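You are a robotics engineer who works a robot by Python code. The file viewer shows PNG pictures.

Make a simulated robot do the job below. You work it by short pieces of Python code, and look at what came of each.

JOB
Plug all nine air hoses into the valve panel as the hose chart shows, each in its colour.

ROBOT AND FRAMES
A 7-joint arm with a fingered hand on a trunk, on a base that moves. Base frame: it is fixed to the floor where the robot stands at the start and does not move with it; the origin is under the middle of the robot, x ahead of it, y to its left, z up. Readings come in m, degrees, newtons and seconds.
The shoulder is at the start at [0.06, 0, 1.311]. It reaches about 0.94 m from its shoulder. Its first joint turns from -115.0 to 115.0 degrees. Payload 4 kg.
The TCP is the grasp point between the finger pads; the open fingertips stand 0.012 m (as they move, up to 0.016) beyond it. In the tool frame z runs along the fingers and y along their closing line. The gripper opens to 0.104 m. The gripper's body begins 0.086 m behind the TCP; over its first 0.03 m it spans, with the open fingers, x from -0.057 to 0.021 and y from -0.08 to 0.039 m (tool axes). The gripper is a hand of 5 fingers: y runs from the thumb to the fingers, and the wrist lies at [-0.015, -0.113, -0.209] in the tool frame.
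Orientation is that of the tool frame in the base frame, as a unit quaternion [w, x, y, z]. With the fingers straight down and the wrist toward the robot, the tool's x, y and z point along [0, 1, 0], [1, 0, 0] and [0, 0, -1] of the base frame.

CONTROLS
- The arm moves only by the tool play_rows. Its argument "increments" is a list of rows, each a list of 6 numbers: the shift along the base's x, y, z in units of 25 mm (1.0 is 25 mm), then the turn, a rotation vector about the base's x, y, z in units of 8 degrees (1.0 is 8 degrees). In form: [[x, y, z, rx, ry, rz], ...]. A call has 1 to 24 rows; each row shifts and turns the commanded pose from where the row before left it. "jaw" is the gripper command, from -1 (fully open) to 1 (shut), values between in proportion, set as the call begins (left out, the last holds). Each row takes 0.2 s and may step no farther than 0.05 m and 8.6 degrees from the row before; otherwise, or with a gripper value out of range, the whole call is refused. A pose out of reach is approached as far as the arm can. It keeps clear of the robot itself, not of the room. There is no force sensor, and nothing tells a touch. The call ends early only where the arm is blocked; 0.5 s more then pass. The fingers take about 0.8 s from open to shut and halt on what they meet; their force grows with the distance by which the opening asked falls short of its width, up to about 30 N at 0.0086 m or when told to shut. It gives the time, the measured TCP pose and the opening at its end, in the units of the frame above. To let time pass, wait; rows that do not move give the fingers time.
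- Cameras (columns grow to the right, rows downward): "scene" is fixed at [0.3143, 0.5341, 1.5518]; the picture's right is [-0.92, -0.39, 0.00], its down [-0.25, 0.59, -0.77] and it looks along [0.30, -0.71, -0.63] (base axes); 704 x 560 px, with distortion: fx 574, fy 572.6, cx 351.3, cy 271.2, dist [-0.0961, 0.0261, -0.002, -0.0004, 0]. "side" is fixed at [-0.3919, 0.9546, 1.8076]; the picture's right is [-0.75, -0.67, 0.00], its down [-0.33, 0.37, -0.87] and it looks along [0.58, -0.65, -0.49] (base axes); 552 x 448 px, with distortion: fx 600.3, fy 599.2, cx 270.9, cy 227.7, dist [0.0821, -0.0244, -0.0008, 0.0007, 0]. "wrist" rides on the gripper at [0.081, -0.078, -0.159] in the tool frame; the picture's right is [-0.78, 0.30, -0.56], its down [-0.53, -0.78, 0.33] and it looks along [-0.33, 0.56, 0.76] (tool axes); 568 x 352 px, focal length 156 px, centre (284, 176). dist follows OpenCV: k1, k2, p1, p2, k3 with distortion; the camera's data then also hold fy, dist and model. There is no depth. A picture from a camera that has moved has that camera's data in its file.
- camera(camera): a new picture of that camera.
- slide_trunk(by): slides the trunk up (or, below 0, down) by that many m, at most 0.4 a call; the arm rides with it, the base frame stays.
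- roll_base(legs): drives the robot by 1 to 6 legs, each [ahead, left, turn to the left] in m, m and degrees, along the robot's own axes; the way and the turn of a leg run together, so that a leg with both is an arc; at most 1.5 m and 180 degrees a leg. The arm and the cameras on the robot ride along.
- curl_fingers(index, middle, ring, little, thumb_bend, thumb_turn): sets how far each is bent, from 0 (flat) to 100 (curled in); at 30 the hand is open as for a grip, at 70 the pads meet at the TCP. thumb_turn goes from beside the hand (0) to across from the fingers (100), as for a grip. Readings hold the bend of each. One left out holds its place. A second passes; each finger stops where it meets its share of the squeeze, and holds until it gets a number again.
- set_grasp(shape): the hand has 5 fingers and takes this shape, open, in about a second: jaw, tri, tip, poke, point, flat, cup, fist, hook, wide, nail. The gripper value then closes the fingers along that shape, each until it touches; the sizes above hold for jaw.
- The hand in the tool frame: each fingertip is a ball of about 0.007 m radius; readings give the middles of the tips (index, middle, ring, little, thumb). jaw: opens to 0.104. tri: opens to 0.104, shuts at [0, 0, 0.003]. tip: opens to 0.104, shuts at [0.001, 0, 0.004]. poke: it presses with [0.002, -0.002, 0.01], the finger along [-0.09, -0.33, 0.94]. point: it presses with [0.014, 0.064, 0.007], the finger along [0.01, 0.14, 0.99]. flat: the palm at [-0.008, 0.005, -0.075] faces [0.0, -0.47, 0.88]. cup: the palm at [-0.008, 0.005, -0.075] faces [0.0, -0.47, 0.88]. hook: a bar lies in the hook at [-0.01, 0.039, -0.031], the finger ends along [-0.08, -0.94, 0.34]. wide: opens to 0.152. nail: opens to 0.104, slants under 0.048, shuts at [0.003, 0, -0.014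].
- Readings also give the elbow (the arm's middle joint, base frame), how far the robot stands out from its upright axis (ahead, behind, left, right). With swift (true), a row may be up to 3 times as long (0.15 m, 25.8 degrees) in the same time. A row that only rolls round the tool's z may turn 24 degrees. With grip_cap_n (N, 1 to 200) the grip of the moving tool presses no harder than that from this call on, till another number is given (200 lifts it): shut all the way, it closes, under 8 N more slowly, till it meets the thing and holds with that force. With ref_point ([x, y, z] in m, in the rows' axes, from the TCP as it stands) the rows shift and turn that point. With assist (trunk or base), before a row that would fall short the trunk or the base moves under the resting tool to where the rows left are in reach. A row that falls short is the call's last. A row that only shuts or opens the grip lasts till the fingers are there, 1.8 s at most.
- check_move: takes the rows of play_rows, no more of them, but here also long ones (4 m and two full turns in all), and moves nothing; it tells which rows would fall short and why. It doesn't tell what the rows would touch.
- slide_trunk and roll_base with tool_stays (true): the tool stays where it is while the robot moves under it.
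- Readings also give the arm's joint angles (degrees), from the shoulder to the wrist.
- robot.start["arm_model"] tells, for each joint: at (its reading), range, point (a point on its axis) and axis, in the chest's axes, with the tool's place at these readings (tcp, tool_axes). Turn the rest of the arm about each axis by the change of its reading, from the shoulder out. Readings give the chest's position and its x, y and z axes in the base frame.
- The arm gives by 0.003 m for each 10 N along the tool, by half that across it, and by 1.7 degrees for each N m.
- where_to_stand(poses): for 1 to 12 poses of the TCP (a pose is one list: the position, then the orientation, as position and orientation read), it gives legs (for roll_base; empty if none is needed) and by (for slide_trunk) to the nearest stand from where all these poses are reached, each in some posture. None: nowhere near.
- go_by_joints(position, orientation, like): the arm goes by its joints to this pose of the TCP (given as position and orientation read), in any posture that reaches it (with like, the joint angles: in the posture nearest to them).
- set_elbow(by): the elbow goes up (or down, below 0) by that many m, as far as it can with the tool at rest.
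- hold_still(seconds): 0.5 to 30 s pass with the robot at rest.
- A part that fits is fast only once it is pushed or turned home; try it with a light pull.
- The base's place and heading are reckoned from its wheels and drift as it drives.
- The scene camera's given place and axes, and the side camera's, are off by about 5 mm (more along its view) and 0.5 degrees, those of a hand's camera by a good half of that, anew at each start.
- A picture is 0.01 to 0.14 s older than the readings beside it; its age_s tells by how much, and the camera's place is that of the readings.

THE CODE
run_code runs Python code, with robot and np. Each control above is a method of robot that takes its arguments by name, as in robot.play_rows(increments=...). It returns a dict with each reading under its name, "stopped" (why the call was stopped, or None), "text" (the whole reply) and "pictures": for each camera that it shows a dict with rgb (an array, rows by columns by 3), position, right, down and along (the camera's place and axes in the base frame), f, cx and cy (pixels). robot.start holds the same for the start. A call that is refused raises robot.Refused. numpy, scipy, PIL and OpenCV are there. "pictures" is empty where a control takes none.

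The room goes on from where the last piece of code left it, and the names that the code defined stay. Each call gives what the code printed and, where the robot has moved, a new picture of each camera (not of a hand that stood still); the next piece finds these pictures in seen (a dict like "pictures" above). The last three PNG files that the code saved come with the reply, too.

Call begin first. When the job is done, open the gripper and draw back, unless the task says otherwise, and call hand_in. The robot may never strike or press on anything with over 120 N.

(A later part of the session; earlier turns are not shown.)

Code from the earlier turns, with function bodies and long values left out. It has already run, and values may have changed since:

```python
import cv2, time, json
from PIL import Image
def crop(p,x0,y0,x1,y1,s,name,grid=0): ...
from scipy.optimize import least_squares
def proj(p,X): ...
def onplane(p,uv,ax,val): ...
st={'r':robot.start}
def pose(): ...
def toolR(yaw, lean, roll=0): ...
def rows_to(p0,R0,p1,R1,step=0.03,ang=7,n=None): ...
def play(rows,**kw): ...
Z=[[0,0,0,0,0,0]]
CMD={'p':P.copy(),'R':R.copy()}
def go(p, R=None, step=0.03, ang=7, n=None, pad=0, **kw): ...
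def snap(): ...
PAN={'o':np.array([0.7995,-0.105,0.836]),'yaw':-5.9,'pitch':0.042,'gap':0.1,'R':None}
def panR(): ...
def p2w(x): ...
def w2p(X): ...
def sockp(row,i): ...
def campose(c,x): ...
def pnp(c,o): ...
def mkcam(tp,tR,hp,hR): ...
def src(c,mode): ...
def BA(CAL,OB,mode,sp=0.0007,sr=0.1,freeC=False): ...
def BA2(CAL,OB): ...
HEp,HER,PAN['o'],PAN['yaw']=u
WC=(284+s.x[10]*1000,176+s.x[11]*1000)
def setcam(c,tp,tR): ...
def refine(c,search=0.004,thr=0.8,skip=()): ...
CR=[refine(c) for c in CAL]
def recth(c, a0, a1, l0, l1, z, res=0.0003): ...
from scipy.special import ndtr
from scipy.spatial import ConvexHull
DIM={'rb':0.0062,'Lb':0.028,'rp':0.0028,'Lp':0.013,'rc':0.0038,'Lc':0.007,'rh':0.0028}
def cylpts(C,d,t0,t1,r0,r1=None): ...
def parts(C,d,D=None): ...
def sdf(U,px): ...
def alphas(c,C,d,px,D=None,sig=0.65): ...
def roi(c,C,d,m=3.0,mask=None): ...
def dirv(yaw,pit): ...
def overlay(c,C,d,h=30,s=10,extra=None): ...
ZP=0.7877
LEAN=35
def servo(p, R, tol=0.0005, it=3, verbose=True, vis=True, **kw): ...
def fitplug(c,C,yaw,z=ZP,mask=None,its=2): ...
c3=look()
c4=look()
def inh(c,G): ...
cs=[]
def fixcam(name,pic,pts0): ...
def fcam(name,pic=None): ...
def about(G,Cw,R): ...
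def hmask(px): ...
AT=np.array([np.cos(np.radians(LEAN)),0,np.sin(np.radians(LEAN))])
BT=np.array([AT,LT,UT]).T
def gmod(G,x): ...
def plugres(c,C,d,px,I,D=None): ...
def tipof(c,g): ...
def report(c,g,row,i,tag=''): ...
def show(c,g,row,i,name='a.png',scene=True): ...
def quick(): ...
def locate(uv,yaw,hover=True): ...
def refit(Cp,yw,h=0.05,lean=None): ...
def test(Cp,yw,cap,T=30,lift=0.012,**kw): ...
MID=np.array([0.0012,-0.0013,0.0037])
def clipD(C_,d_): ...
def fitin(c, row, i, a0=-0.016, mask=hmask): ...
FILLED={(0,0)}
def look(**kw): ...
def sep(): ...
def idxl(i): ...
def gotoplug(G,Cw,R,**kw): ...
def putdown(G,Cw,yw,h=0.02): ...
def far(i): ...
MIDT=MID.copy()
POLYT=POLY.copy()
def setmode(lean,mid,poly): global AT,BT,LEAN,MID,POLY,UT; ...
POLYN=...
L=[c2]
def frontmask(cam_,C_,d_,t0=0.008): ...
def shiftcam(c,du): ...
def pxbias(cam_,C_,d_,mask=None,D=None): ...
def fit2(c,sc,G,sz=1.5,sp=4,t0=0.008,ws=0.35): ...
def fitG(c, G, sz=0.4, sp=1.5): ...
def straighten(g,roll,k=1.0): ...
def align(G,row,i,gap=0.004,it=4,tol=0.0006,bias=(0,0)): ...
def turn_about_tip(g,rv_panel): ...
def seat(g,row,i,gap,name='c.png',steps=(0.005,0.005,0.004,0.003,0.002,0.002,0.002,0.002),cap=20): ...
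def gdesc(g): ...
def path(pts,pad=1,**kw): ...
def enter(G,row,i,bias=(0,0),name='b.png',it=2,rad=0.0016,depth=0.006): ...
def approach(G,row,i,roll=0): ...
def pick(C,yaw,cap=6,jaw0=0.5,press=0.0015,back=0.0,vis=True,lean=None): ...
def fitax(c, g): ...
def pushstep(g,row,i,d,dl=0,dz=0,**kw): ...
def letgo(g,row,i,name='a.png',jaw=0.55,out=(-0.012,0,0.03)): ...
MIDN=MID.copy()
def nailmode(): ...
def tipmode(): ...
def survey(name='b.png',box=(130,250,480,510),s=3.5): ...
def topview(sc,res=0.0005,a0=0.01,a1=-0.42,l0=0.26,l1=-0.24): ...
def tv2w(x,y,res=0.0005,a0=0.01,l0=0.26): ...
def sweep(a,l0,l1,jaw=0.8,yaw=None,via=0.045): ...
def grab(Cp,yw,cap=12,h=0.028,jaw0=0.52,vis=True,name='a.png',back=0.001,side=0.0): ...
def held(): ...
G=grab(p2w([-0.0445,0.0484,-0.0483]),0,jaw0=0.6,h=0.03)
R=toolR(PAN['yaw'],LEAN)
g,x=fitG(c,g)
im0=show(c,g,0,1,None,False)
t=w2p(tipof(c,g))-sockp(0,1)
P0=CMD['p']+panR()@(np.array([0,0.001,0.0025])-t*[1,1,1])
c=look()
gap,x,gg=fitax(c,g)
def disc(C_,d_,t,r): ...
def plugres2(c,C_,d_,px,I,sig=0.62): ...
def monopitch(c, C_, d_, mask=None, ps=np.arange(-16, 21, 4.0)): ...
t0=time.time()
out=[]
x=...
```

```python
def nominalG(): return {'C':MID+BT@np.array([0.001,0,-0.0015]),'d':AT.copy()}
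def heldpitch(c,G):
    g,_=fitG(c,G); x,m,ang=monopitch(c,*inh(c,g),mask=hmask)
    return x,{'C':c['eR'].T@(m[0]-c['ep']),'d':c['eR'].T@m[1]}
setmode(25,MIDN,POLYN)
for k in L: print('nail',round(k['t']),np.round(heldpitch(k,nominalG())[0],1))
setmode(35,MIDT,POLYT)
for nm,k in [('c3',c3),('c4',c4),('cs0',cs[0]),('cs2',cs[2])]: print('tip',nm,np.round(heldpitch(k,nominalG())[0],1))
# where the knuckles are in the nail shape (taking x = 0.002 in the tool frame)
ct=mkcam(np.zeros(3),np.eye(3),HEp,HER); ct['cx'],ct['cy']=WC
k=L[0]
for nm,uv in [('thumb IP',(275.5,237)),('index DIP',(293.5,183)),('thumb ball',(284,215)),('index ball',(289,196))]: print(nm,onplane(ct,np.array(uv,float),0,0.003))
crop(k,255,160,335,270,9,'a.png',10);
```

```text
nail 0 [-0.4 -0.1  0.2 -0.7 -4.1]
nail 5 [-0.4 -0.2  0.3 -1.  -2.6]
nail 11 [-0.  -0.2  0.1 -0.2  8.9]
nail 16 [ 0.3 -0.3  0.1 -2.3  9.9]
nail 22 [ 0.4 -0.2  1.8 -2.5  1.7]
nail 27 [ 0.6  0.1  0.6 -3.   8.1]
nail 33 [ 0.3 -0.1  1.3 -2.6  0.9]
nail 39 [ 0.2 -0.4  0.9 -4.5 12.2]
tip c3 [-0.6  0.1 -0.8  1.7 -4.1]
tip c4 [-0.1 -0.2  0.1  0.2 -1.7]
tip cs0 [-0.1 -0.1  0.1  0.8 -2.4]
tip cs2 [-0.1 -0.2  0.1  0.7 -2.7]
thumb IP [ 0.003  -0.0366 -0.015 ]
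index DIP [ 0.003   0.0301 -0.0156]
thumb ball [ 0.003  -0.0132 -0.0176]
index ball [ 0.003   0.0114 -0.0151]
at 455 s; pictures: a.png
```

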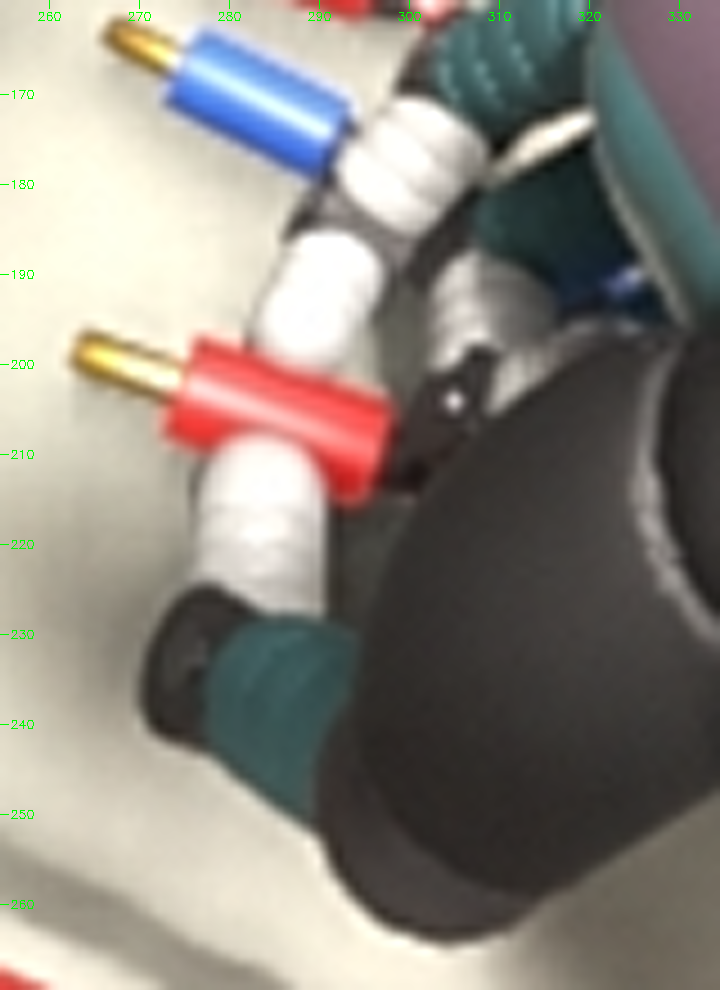

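```python
go(p2w([-0.07,idxl(1)+0.02,0.03])-CMD['R']@MID,pad=1)
c=look(); Image.fromarray(recth(c,0.02,-0.12,0.2,0.04,-0.0483,0.0002)).save('a.png')
t0=time.time(); refine(c,skip=FILLED); print(time.time()-t0)
```

```text
0.12698864936828613
at 456 s; pictures: scene, wrist, side, a.png
```

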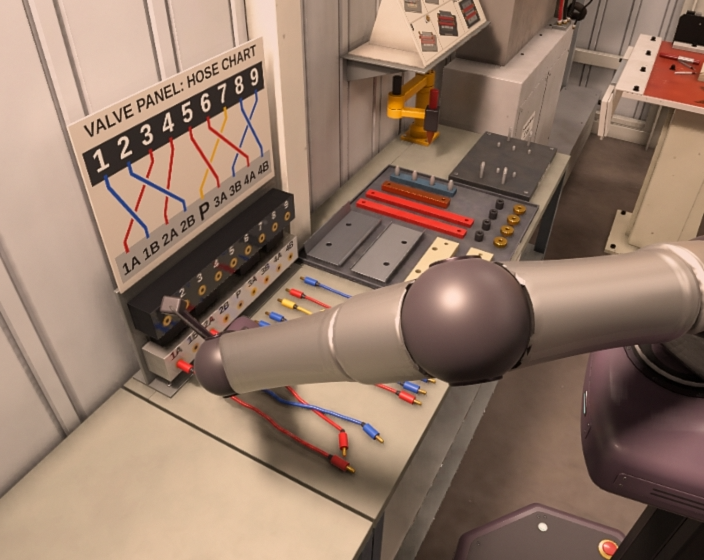

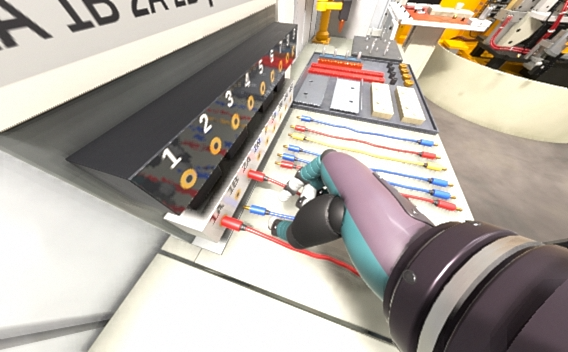

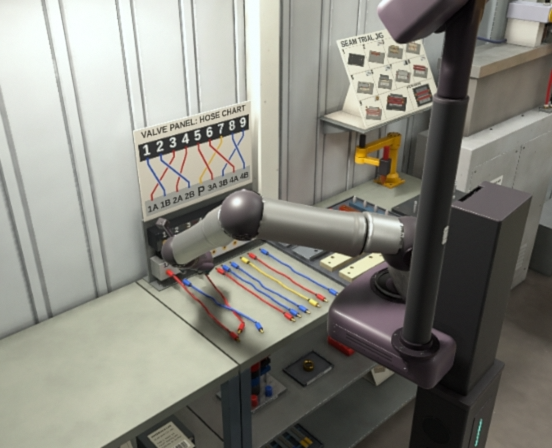

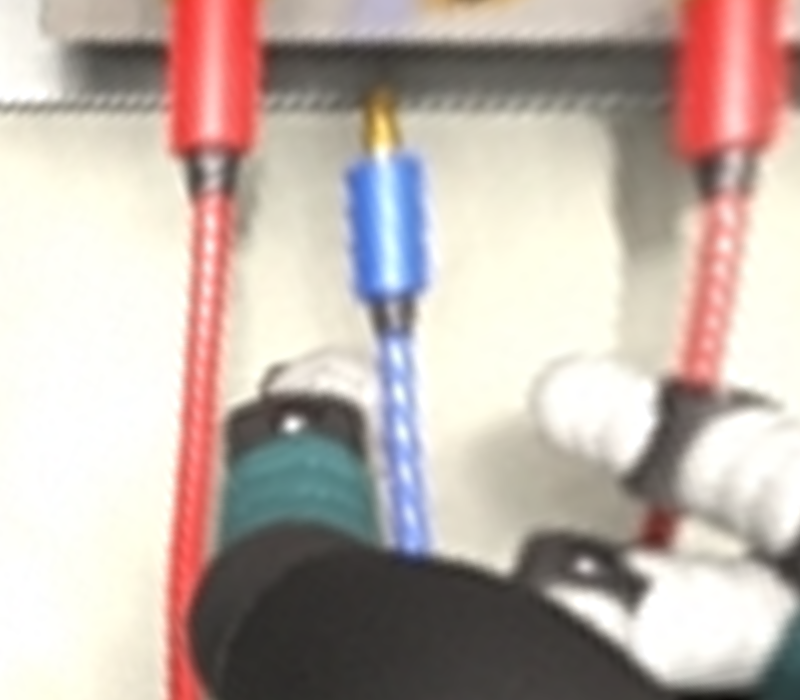

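```python
b=fitplug(c,p2w([-0.0255,0.1225,-0.0483]),-2,mask=hmask); print(b,w2p(b[0]))
R=toolR(-4,LEAN)
go(p2w([-0.05,0.1225,0.02])-R@MID,R,jaw=0.62)
go(p2w([-0.05,0.1225,-0.03])-R@MID,R,step=0.012)
G,c0,c1=pick(b[0],-4,cap=10,press=0,jaw0=0.62,back=0.008)
go(CMD['p']+[0,0,0.005],step=0.005)
go(CMD['p']+panR()@[-0.021,0.002,0],step=0.006)
go(CMD['p']+[0,0,-0.003],pad=0)
play(Z*2,jaw=0.6)
go(CMD['p']+panR()@[0.004,0.004,0.024],step=0.01,pad=1)
c=look(); b=fitplug(c,p2w([-0.0465,0.1245,-0.0483]),-2,mask=hmask); print(b,w2p(b[0]))
Image.fromarray(np.hstack([overlay(k,*m,h=30,s=8) for k,m in ((c0,inh(c0,G)),(c1,inh(c1,G)),(c,(b[0],dirv(b[1],0))))])).save('a.png')
```

```text
(array([0.7953, 0.0186, 0.7877]), np.float64(-2.5268485702031733), np.float64(1.0747907832130619)) [-0.0257  0.1225 -0.0483]
 pick err [-0.4  1.2  0.5]
 at bench: mid-plug mm [-7.7 -0.1  3. ] cmd-est [ 1.3  1.  -3.8]
 closed [0.0008 0.0114 0.0039] [ 0.0019 -0.0121  0.0029] plug-MID (f,l,u) [ 7.8  1.2 -2. ]
(array([0.7725, 0.016 , 0.7877]), np.float64(-0.6862346379773507), np.float64(1.1493573522990832)) [-0.0481  0.1175 -0.0483]
at 471 s; pictures: scene, wrist, side, a.png
```

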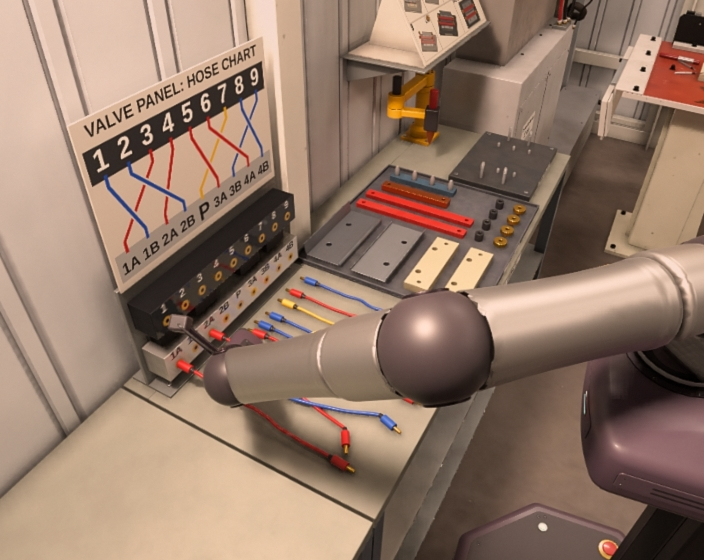

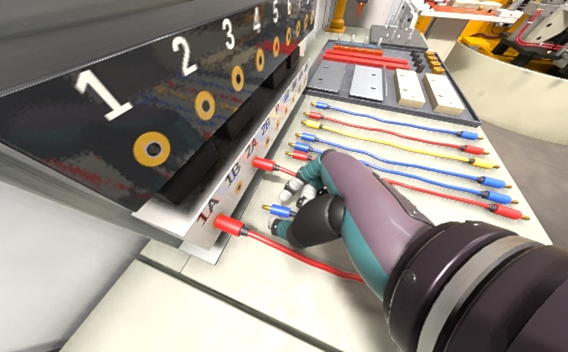

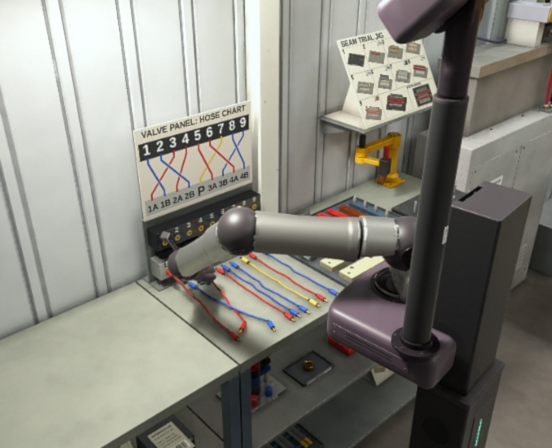

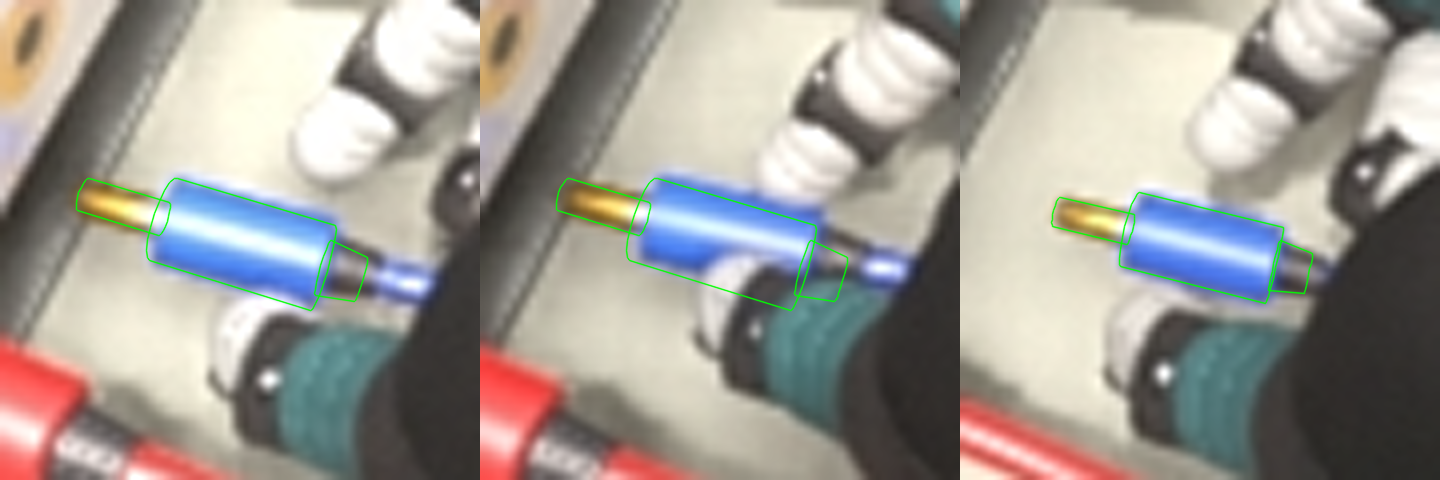

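```python
PICS=[]
OFF=np.array([0.0008,0.001,-0.0015])
def flow(wps,pad=1,**kw):
    # waypoints (p,R,step) in one call
    rows=[];p,R=CMD['p'],CMD['R']
    for q,Rq,stp in wps: rows+=rows_to(p,R,q,Rq,step=stp); p,R=np.array(q),Rq
    r=play(rows+Z*pad,**kw); CMD['p'],CMD['R']=p,R
    if r.get('stopped'): CMD['p'],CMD['R']=pose()
    return r
def clamp(Cp,yw,cap=22,h=0.026,jaw0=0.6,vis=True,name='a.png',back=0.001,side=0.0):
    R=toolR(yw,LEAN); d=dirv(yw,0); l=np.cross([0,0,1],d)
    go(Cp-d*0.002+l*0.006+[0,0,h]-R@MID,R,jaw=jaw0,pad=1)
    c=look() if vis else quick(); b=fitplug(c,Cp,yw,mask=hmask); print(' refit',np.round((b[0]-Cp)*1000,1),round(b[1]-yw,1),round(b[2],2))
    G,c0,c1=pick(b[0]+l*side,b[1],cap=cap,press=0.0,jaw0=jaw0,vis=vis,back=back)
    G0=G; G,x=fitG(c1,G); ok=abs(x[3])<8 and sep()>0.0185 and abs(c1['tips'][0][0]-c1['tips'][4][0])<0.0045
    Image.fromarray(np.hstack([overlay(c,b[0],dirv(b[1],0),h=22,s=8),overlay(c0,*inh(c0,G0),h=22,s=8),overlay(c1,*inh(c1,G),h=22,s=8)])).save(name)
    print(' gripped' if ok else ' BAD GRIP','sep',round(sep(),4),'fit',np.round(x,1)); PICS.append(c1)
    if not ok:
        play(Z*2,jaw=jaw0); go(CMD['p']+[0,0,0.025],step=0.01); raise RuntimeError('bad grip')
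    return G
def wiggle(P0,depth=0.006,rl=0.001,rz=0.0018,n=9,per=6):
    pts=[P0+panR()@[-0.002,0,0],P0+panR()@[0.0003,0,0]]
    for k in range(n):
        s=min(1,(k+1)/1.5)*min(1,(n-1-k)/2); ph=2*np.pi*k/per
        pts.append(P0+panR()@[0.0006+(depth-0.0006)*(k+1)/n,s*rl*np.cos(ph),-s*rz*np.sin(ph+0.5)])
    path(pts)
def rush(G,row,i,via=(),roll=0,bias=(0,-0.0005),name='b.png'):
    t0=st['r']['t']; R=toolR(PAN['yaw'],LEAN,roll); o=panR()@OFF
    W=[(CMD['p']+[0,0,0.008],CMD['R'],0.008)]
    for v in via: W.append((about(G,p2w(v),R)+o,R,0.022))
    W+=[(about(G,p2w(sockp(row,i)+[-0.037,0,0]),R)+o,R,0.016),(about(G,p2w(sockp(row,i)+[-0.032,0,0]),R)+o,R,0.005)]
    flow(W); held()
    return poke(G,row,i,bias,name,t0)
def poke(G,row,i,bias=(0,-0.0005),name='b.png',t0=0):
    c=look(); g,x=fitG(c,G); t=report(c,g,row,i,'before'); PICS.append(c); t1=st['r']['t']
    wiggle(CMD['p']+panR()@(np.array([0,bias[0],bias[1]])-t*[1,0.9,0.9]))
    c2=look(); report(c2,g,row,i,'entered'); gap,x2,gg=fitax(c2,g); PICS.append(c2)
    print('   in-hand',np.round(x,1),'gap',round(gap,1),'slip',np.round(x2,1),'sep',round(sep(),4),'t',round(t1-t0,1),round(st['r']['t']-t0,1))
    Image.fromarray(np.hstack([show(c,g,row,i,None,False),show(c2,gg,row,i,None,False)])).save(name)
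    return g,gap
TIPL=0.0265
G=clamp(b[0],b[1])
g,gap=rush(G,0,1)
```

```text
refit [ 0.2 -0.4  0. ] 0.2 0.87
 pick err [ 0.9 -0.9 -0.2]
 at bench: mid-plug mm [-1.6  0.2  3. ] cmd-est [ 2.6  0.8 -3.7]
 closed [0.002  0.0086 0.0019] [-0.0006 -0.0105  0.0018] plug-MID (f,l,u) [ 0.4  0.3 -3.3]
 BAD GRIP sep 0.0191 fit [ 1.  -0.6  0.   9.1  0. ]
Traceback (most recent call last):
  File "code69", line 43, in <module>
    G=clamp(b[0],b[1])
  File "code69", line 20, in clamp
    play(Z*2,jaw=jaw0); go(CMD['p']+[0,0,0.025],step=0.01); raise RuntimeError('bad grip')
                                                            ^^^^^^^^^^^^^^^^^^^^^^^^^^^^^^
RuntimeError: bad grip
at 480 s; pictures: scene, wrist, side, a.png
```

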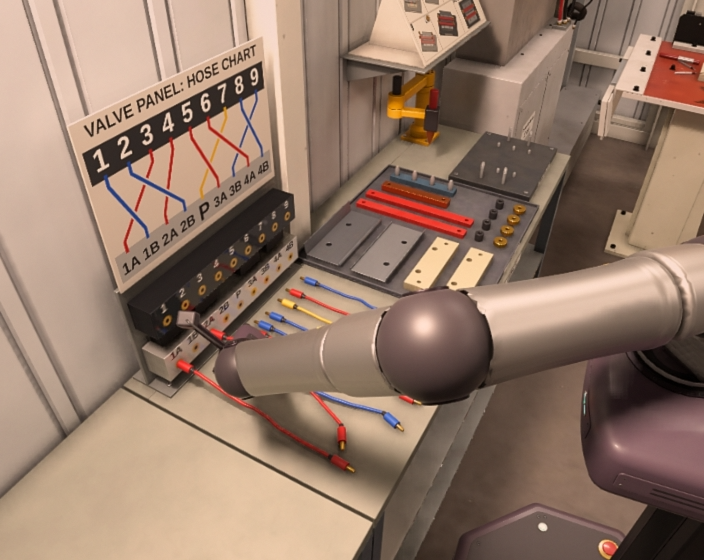

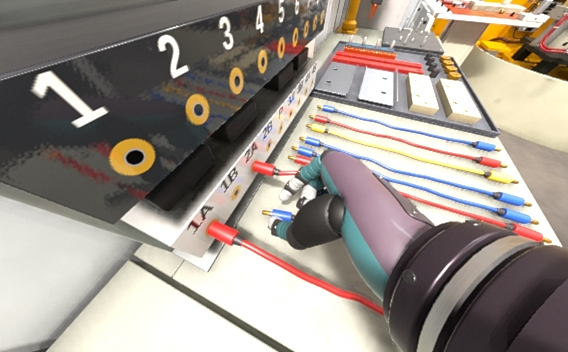

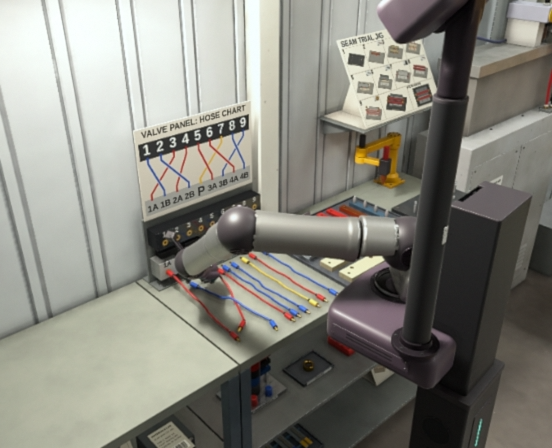

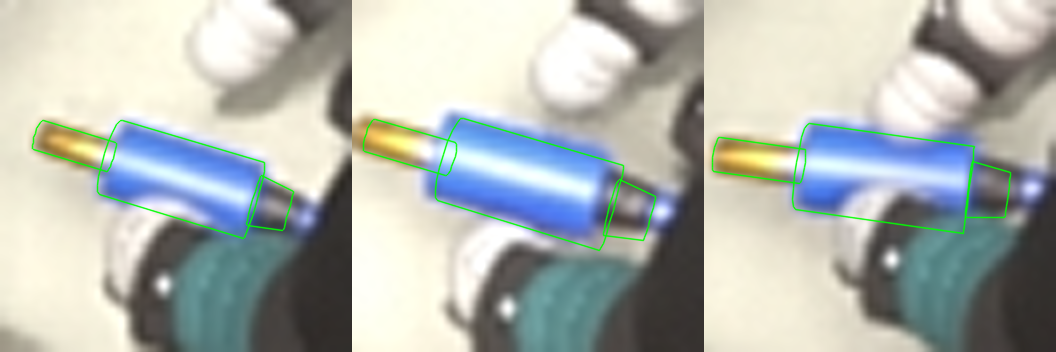

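```python
c=look(); b=fitplug(c,b[0],8,mask=hmask,its=3); print(b,w2p(b[0]))
G=clamp(b[0],b[1],cap=14)
g,gap=rush(G,0,1)
```

```text
(array([0.7696, 0.011 , 0.7877]), np.float64(7.116322964874255), np.float64(0.6599338522115213)) [-0.0504  0.1122 -0.0483]
 refit [-0.6 -3.   0. ] 21.4 1.9
 pick err [ 0.4 -0.2 -2.4]
 at bench: mid-plug mm [0.4 0.8 4.2] cmd-est [ 2.7  0.5 -4.6]
 closed [0.0017 0.0036 0.0039] [ 0.0004 -0.005   0.0029] plug-MID (f,l,u) [-0.6  0.7 -2.7]
 BAD GRIP sep 0.0086 fit [ -2.2  -3.4   0.  -13.6   0. ]
Traceback (most recent call last):
  File "code70", line 3, in <module>
    G=clamp(b[0],b[1],cap=14)
  File "code69", line 20, in clamp
    play(Z*2,jaw=jaw0); go(CMD['p']+[0,0,0.025],step=0.01); raise RuntimeError('bad grip')
                                                            ^^^^^^^^^^^^^^^^^^^^^^^^^^^^^^
RuntimeError: bad grip
at 492 s; pictures: scene, wrist, side, a.png
```

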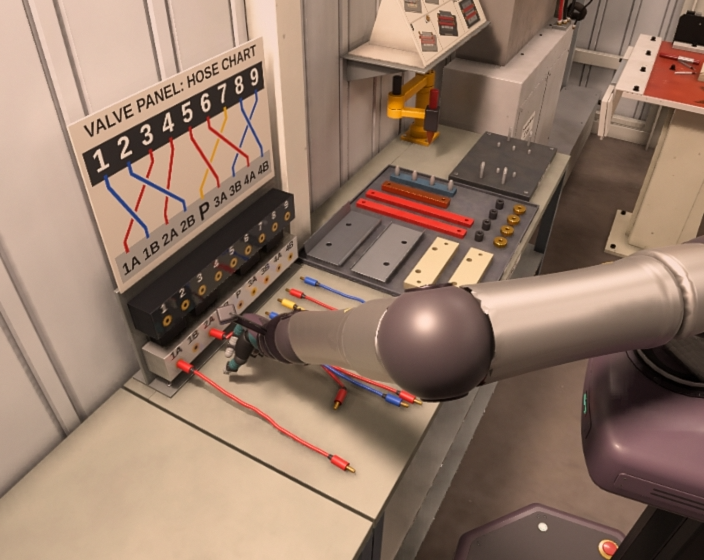

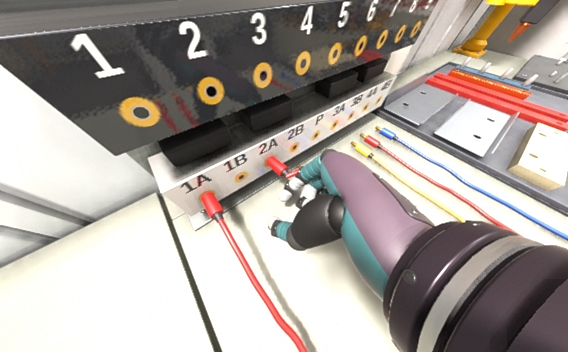

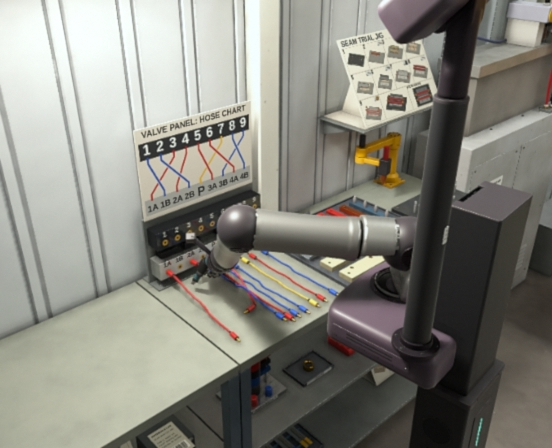

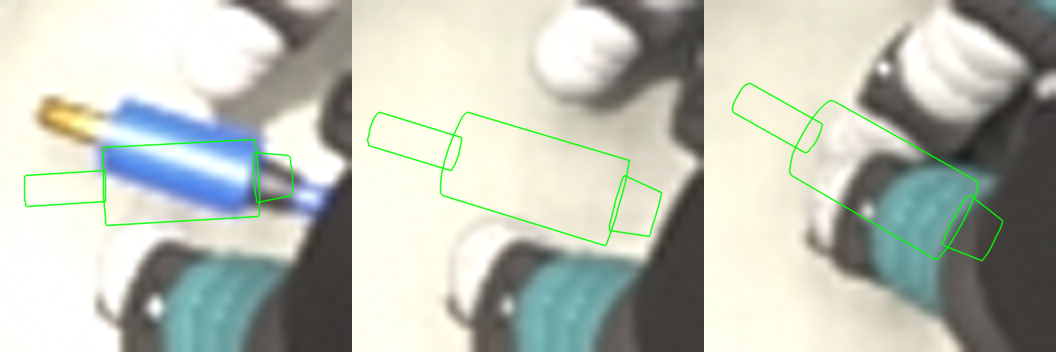

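```python
go(CMD['p']+panR()@[-0.015,0,0.06],step=0.012)
sc=survey()
```

```text
at 498 s; pictures: scene, wrist, side, b.png
```

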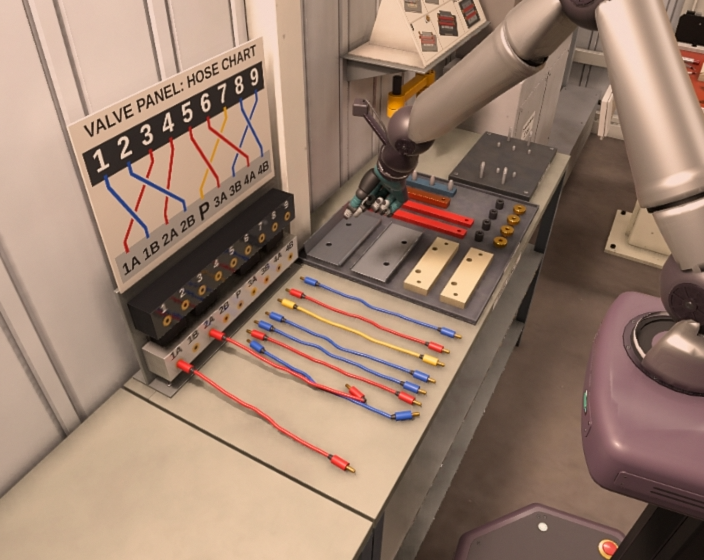

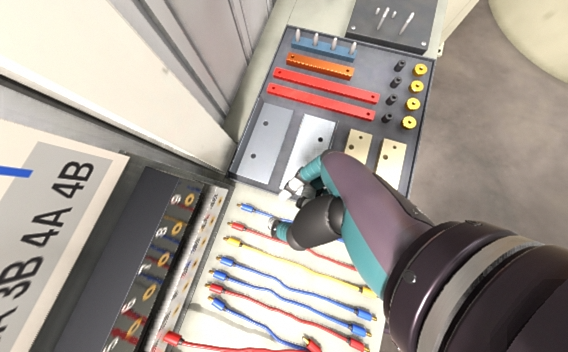

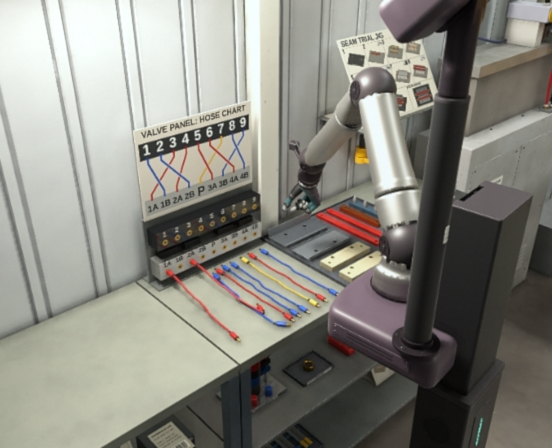

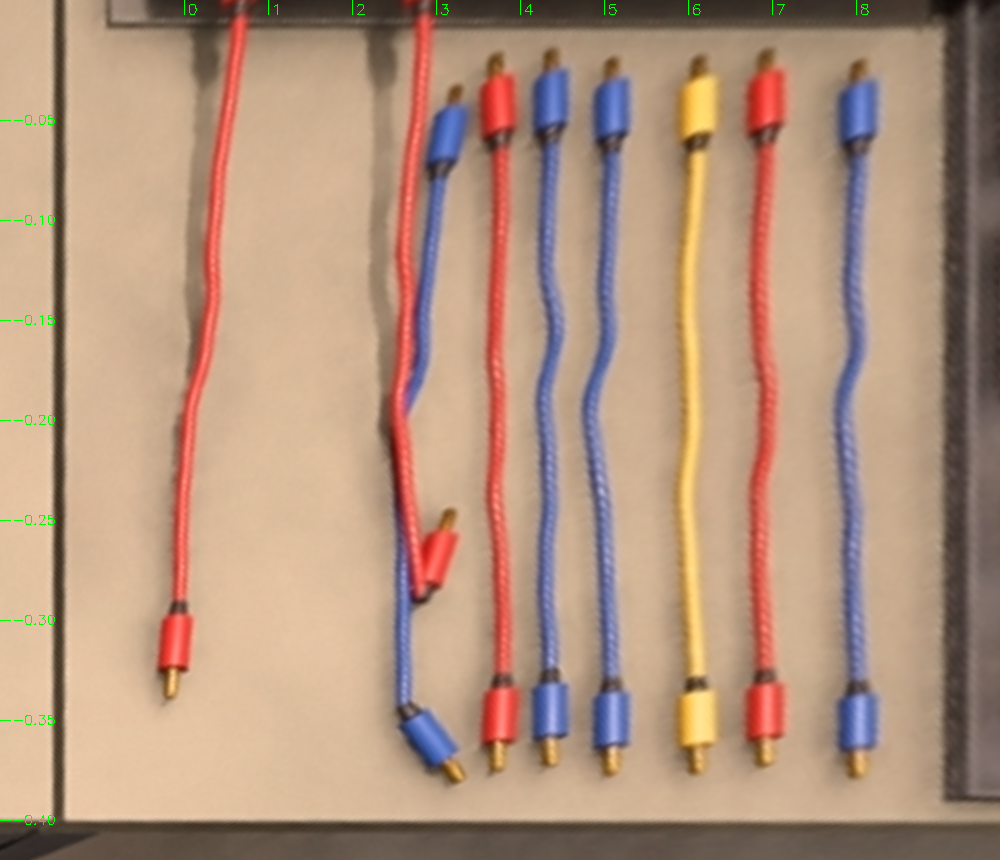

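```python
def sweep(a,l0,l1,jaw=0.8,yaw=None,via=0.045,a1=None,h=0.0025):
    R=toolR(PAN['yaw'] if yaw is None else yaw,LEAN); a1=a if a1 is None else a1
    T=lambda l,h,a=a:p2w([a,l,-0.0483+h])-R@MID
    go(T(l0,via),R,jaw=jaw); go(T(l0,0.016),R,step=0.012,pad=1)
    c=look(); e=T(l0,0.016)-c['ep']
    go(T(l0,h)+e,R,step=0.005)
    go(T(l1,h,a1)+e,R,step=0.006,pad=1)
    go(T(l1-np.sign(l1-l0)*0.002,h,a1)+e,R)
    go(T(l1-np.sign(l1-l0)*0.002,0.04,a1)+e,R,step=0.01)
l_=w2p(tv2w(404,650)); print(l_)
R=toolR(PAN['yaw'],LEAN)
print(robot.check_move(increments=rows_to(CMD['p'],CMD['R'],p2w([-0.315,l_[1],0.02]),R))['text'][:200])
go(p2w([-0.315,l_[1],0.05]),R)
sweep(-0.315,l_[1],idxl(0.85),a1=-0.305)
go(CMD['p']+[0,0,0.05])
sc=survey()
```

```text
[-0.315   0.058  -0.0483]
every row is in reach
fingertips at the last pose, as now bent (base frame): [[0.5, -0.034, 0.853], [0.466, -0.008, 0.89], [0.449, -0.004, 0.887], [0.436, -0.001, 0.887], [0.503, 0.003, 0.854]]
at 515 s; pictures: scene, wrist, side, b.png
```

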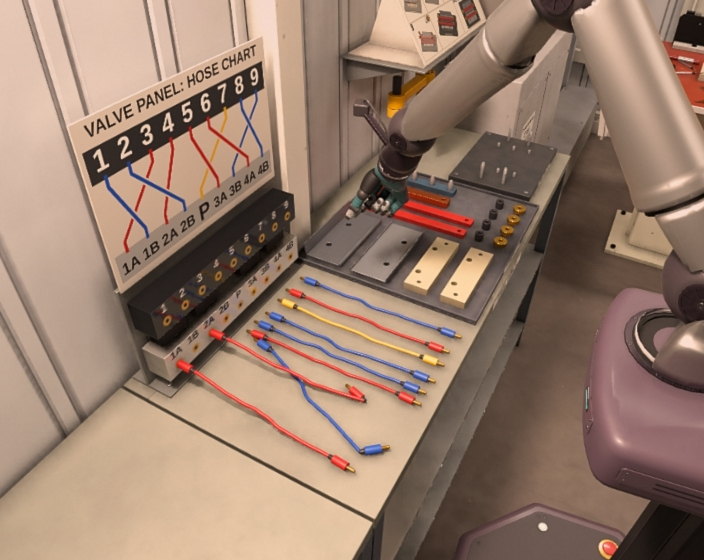

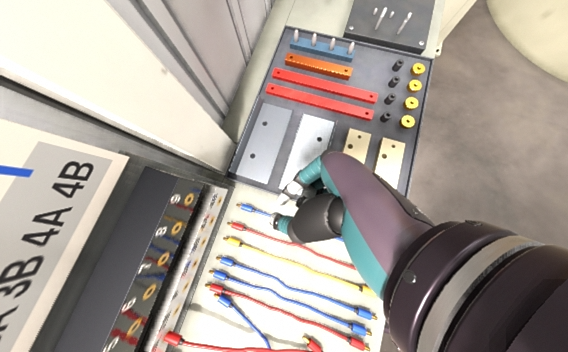

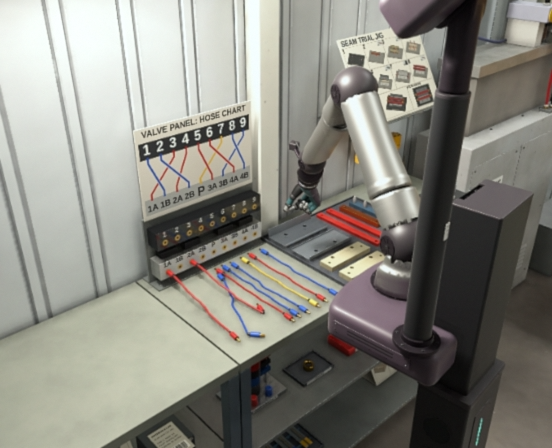

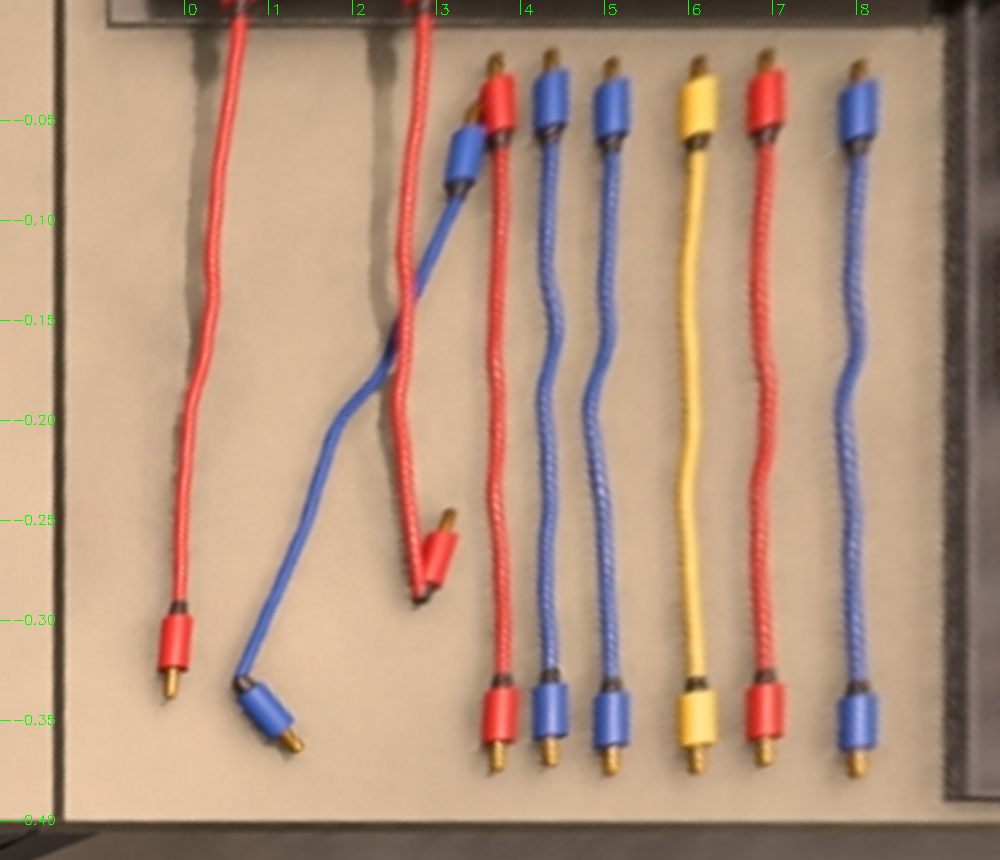

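```python
l_=w2p(tv2w(333,432)); print(l_)
go(p2w([-0.21,l_[1],0.06]),toolR(-22,LEAN))
sweep(l_[0],l_[1]+0.002,idxl(0.65),yaw=-20,a1=l_[0]+0.004)
go(CMD['p']+[0,0,0.05])
sc=survey()
```

```text
[-0.206   0.0935 -0.0483]
at 531 s; pictures: scene, wrist, side, b.png
```

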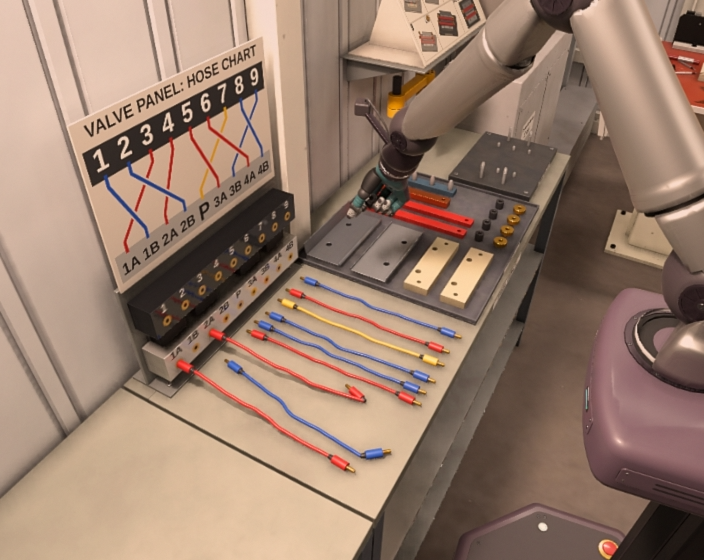

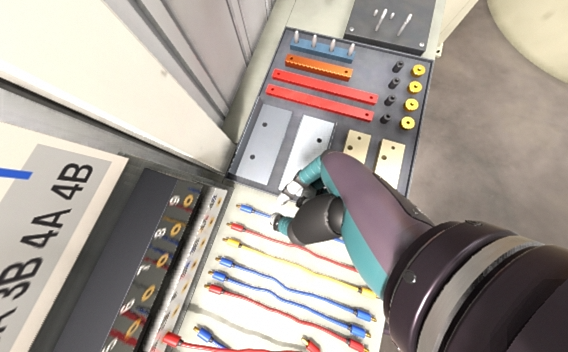

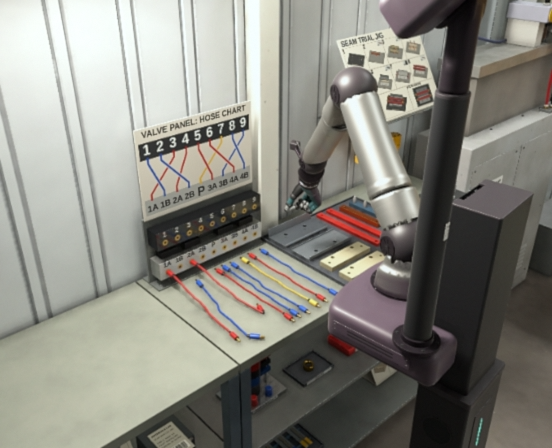

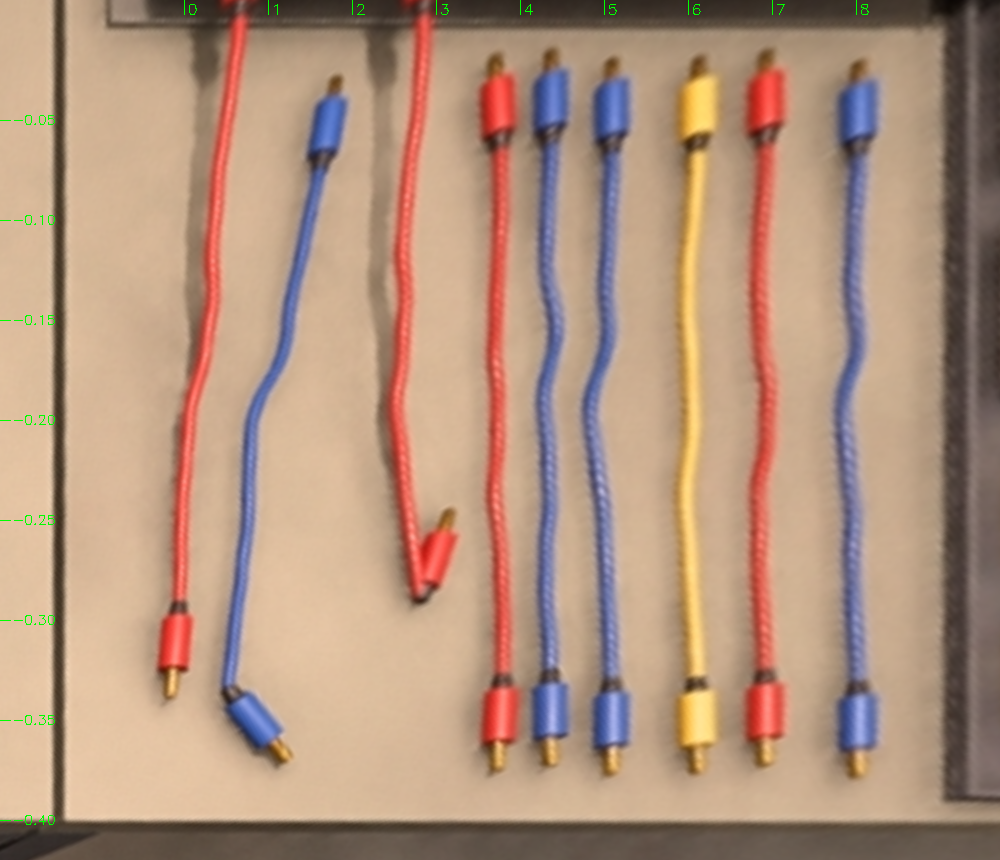

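```python
l_=w2p(tv2w(294,272)); print(l_)
go(p2w([l_[0],l_[1],0.06]),toolR(-14,LEAN))
sweep(l_[0],l_[1]+0.002,idxl(0.74)+0.003,yaw=-12,via=0.06)
go(CMD['p']+[0,0,0.04],jaw=0.6)
go(p2w([-0.07,idxl(1)+0.02,0.03])-toolR(-8,LEAN)@MID,toolR(-8,LEAN),pad=1)
c=look(); Image.fromarray(recth(c,0.02,-0.12,0.2,0.04,-0.0483,0.0002)).save('a.png')
```

```text
[-0.126   0.113  -0.0483]
at 543 s; pictures: scene, wrist, side, a.png
```

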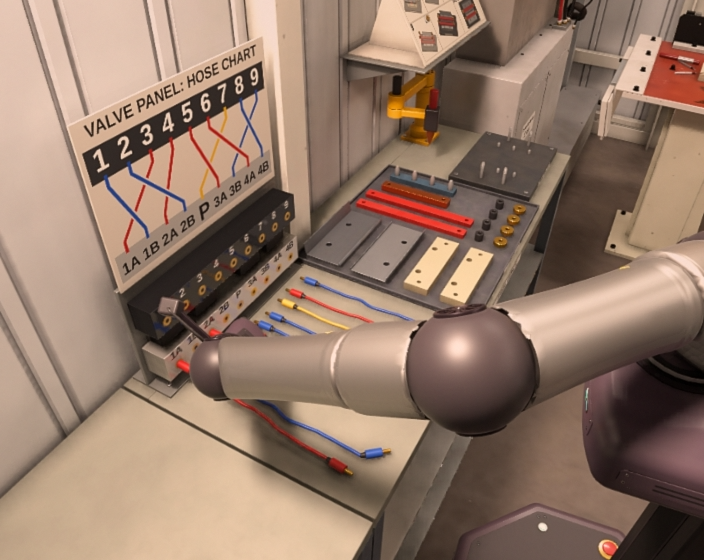

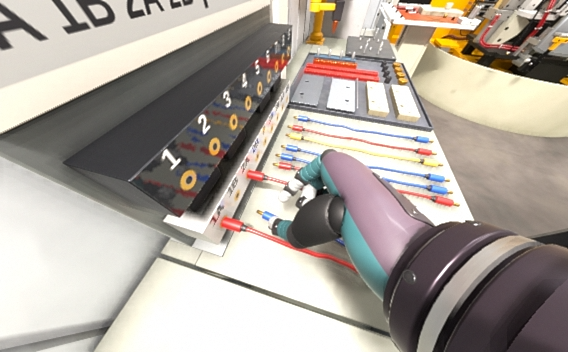

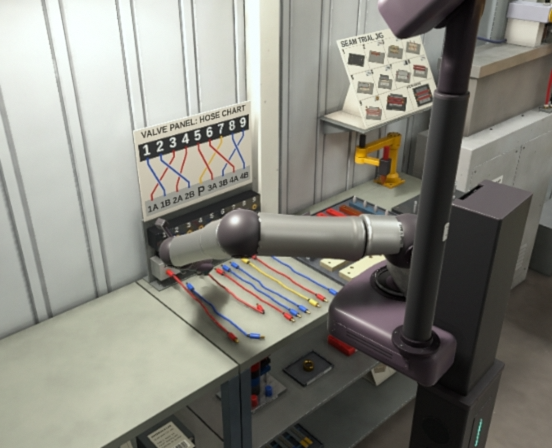

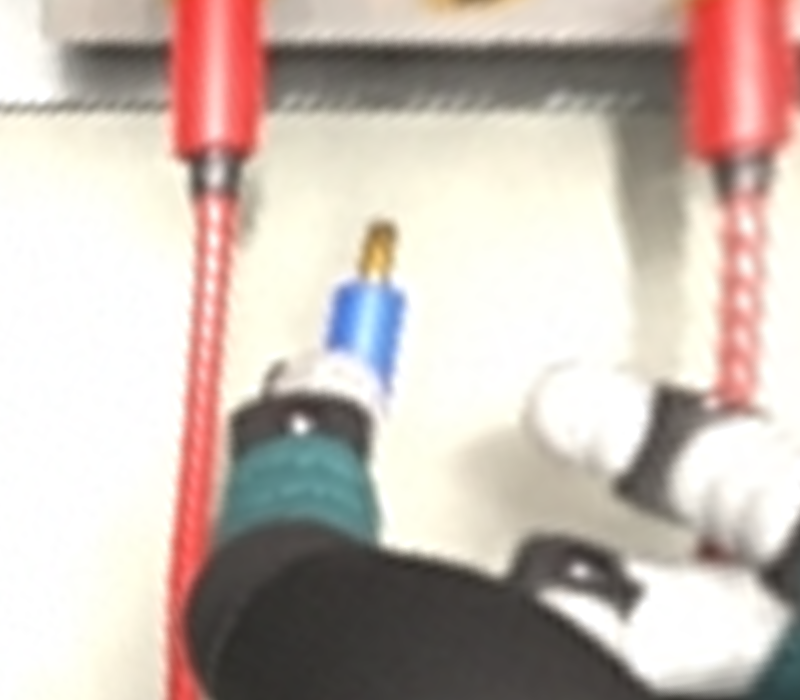

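```python
def fitplug_r(c,Cp,yw,mask=None,span=0.004):
    C_=np.array([Cp[0],Cp[1],ZP]); d=dirv(yw,0); l=np.cross([0,0,1],d)
    px,I=roi(c,C_,d,m=6,mask=mask); best=None
    for dl in (-span,0,span):
        for da in (-span,0,span):
            e=np.sum(np.sqrt(1+plugres(c,C_+l*dl+d*da,d,px,I)**2))
            if best is None or e<best[0]: best=(e,C_+l*dl+d*da)
    return fitplug(c,best[1],yw,mask=mask,its=3)
def pick(C,yaw,cap=6,jaw0=0.5,press=0.0,back=0.0,vis=True,lean=None,side=0.0):
    R=toolR(yaw,LEAN if lean is None else lean); d=dirv(yaw,0); C=np.array(C); l=np.cross([0,0,1],d)
    lk=look if vis else quick
    Cg=C-d*back+l*side
    go(Cg+[0,0,0.018]-R@MID,R,step=0.01,pad=1,jaw=jaw0)
    c=lk(); e=Cg+[0,0,0.018]-R@MID-c['ep']
    go(CMD['p']+e+[0,0,-0.012],step=0.006,pad=1)
    c=lk(); b=fitplug_r(c,C,yaw,mask=hmask,span=0.002); mv=b[0]-C
    print(' low refit',np.round(mv*1000,1),round(b[1]-yaw,1),round(b[2],2))
    if np.linalg.norm(mv)>0.005 or abs(b[1]-yaw)>7:
        Image.fromarray(overlay(c,b[0],dirv(b[1],0),h=30,s=8)).save('a.png'); go(CMD['p']+[0,0,0.02],step=0.01); raise RuntimeError('plug moved')
    C=b[0]; d=dirv(b[1],0); Cg=C-d*back+l*side
    e2=Cg+[0,0,0.006]-R@MID-c['ep']; print(' pick err',np.round(e2*1000,1))
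    go(CMD['p']+e2*0.8+[0,0,-0.0048-press],step=0.003,pad=1)
    c0=lk(); print(' at bench: mid-plug mm',np.round((c0['ep']+R@MID-C)*1000,1),'cmd-est',np.round((CMD['p']-c0['ep'])*1000,1))
    r=play(Z*2,jaw=1,grip_cap_n=cap)
    c1=lk(); G={'C':c1['eR'].T@(C-c1['ep']),'d':c1['eR'].T@d}
    print(' closed',c1['tips'][0],c1['tips'][4],'plug-MID (f,l,u)',np.round((G['C']-MID)@BT*1000,1))
    return G,c0,c1
def clamp(Cp,yw,cap=14,h=0.026,jaw0=0.6,vis=True,name='a.png',back=0.001,side=0.0,press=0.0):
    R=toolR(yw,LEAN); d=dirv(yw,0); l=np.cross([0,0,1],d)
    go(Cp-d*0.002+l*0.006+[0,0,h]-R@MID,R,jaw=jaw0,pad=1)
    c=look() if vis else quick(); b=fitplug_r(c,Cp,yw,mask=hmask); print(' refit',np.round((b[0]-Cp)*1000,1),round(b[1]-yw,1),round(b[2],2))
    im=overlay(c,b[0],dirv(b[1],0),h=22,s=8)
    if np.linalg.norm(b[0]-Cp)>0.008 or abs(b[1]-yw)>9:
        Image.fromarray(im).save(name); raise RuntimeError('plug not where expected')
    G,c0,c1=pick(b[0],b[1],cap=cap,press=press,jaw0=jaw0,vis=vis,back=back,side=side)
    G0=G; G,x=fitG(c1,G); ok=abs(x[3])<8 and sep()>0.0195 and abs(c1['tips'][0][0]-c1['tips'][4][0])<0.0045
    Image.fromarray(np.hstack([im,overlay(c0,*inh(c0,G0),h=22,s=8),overlay(c1,*inh(c1,G),h=22,s=8)])).save(name)
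    print(' gripped' if ok else ' BAD GRIP','sep',round(sep(),4),'fit',np.round(x,1)); PICS.append(c1)
    if not ok:
        play(Z*2,jaw=jaw0); go(CMD['p']+[0,0,0.025],step=0.01); raise RuntimeError('bad grip')
    return G
Cp=p2w([-0.0505,0.1276,-0.0483]); R=toolR(-11,LEAN)
go(Cp+[0,0,0.07]-R@MID,R)
go(Cp+[0,0,0.04]-R@MID,R,step=0.012)
G=clamp(Cp,-12,cap=13)
g,gap=rush(G,0,1)
```

```text
refit [-0.2 -0.2 -0. ] -3.0 0.78
 low refit [0.  0.3 0. ] -0.3 1.0
 pick err [-1.4  0.7 -0.5]
 at bench: mid-plug mm [-1.3  0.8  1.8] cmd-est [ 1.5  0.2 -2.5]
 closed [0.0022 0.011  0.0035] [ 0.0015 -0.0109  0.0024] plug-MID (f,l,u) [ 1.6 -0.4 -1.3]
 gripped sep 0.0219 fit [ 0.1 -1.3  0.   1.6  0. ]
before tip(a,l,z)mm [-5.6  2.2 -0.1] yaw,pitch [ 0.6 -0.3] cmd-est [ 0.7 -0.2 -1.6] gw 0.0109 n 6
entered tip(a,l,z)mm [ 5.9 -0.8 -1.1] yaw,pitch [ 0.7 -0.3] cmd-est [ 0.7  0.9 -1. ] gw 0.0036 n 4
   in-hand [-0.2  0.7  0.  -0.5  0. ] gap 7.9 slip [-0.3  3.2 -7.3] sep 0.0135 t 1.8 5.0
at 557 s; pictures: scene, wrist, side, a.png, b.png
```

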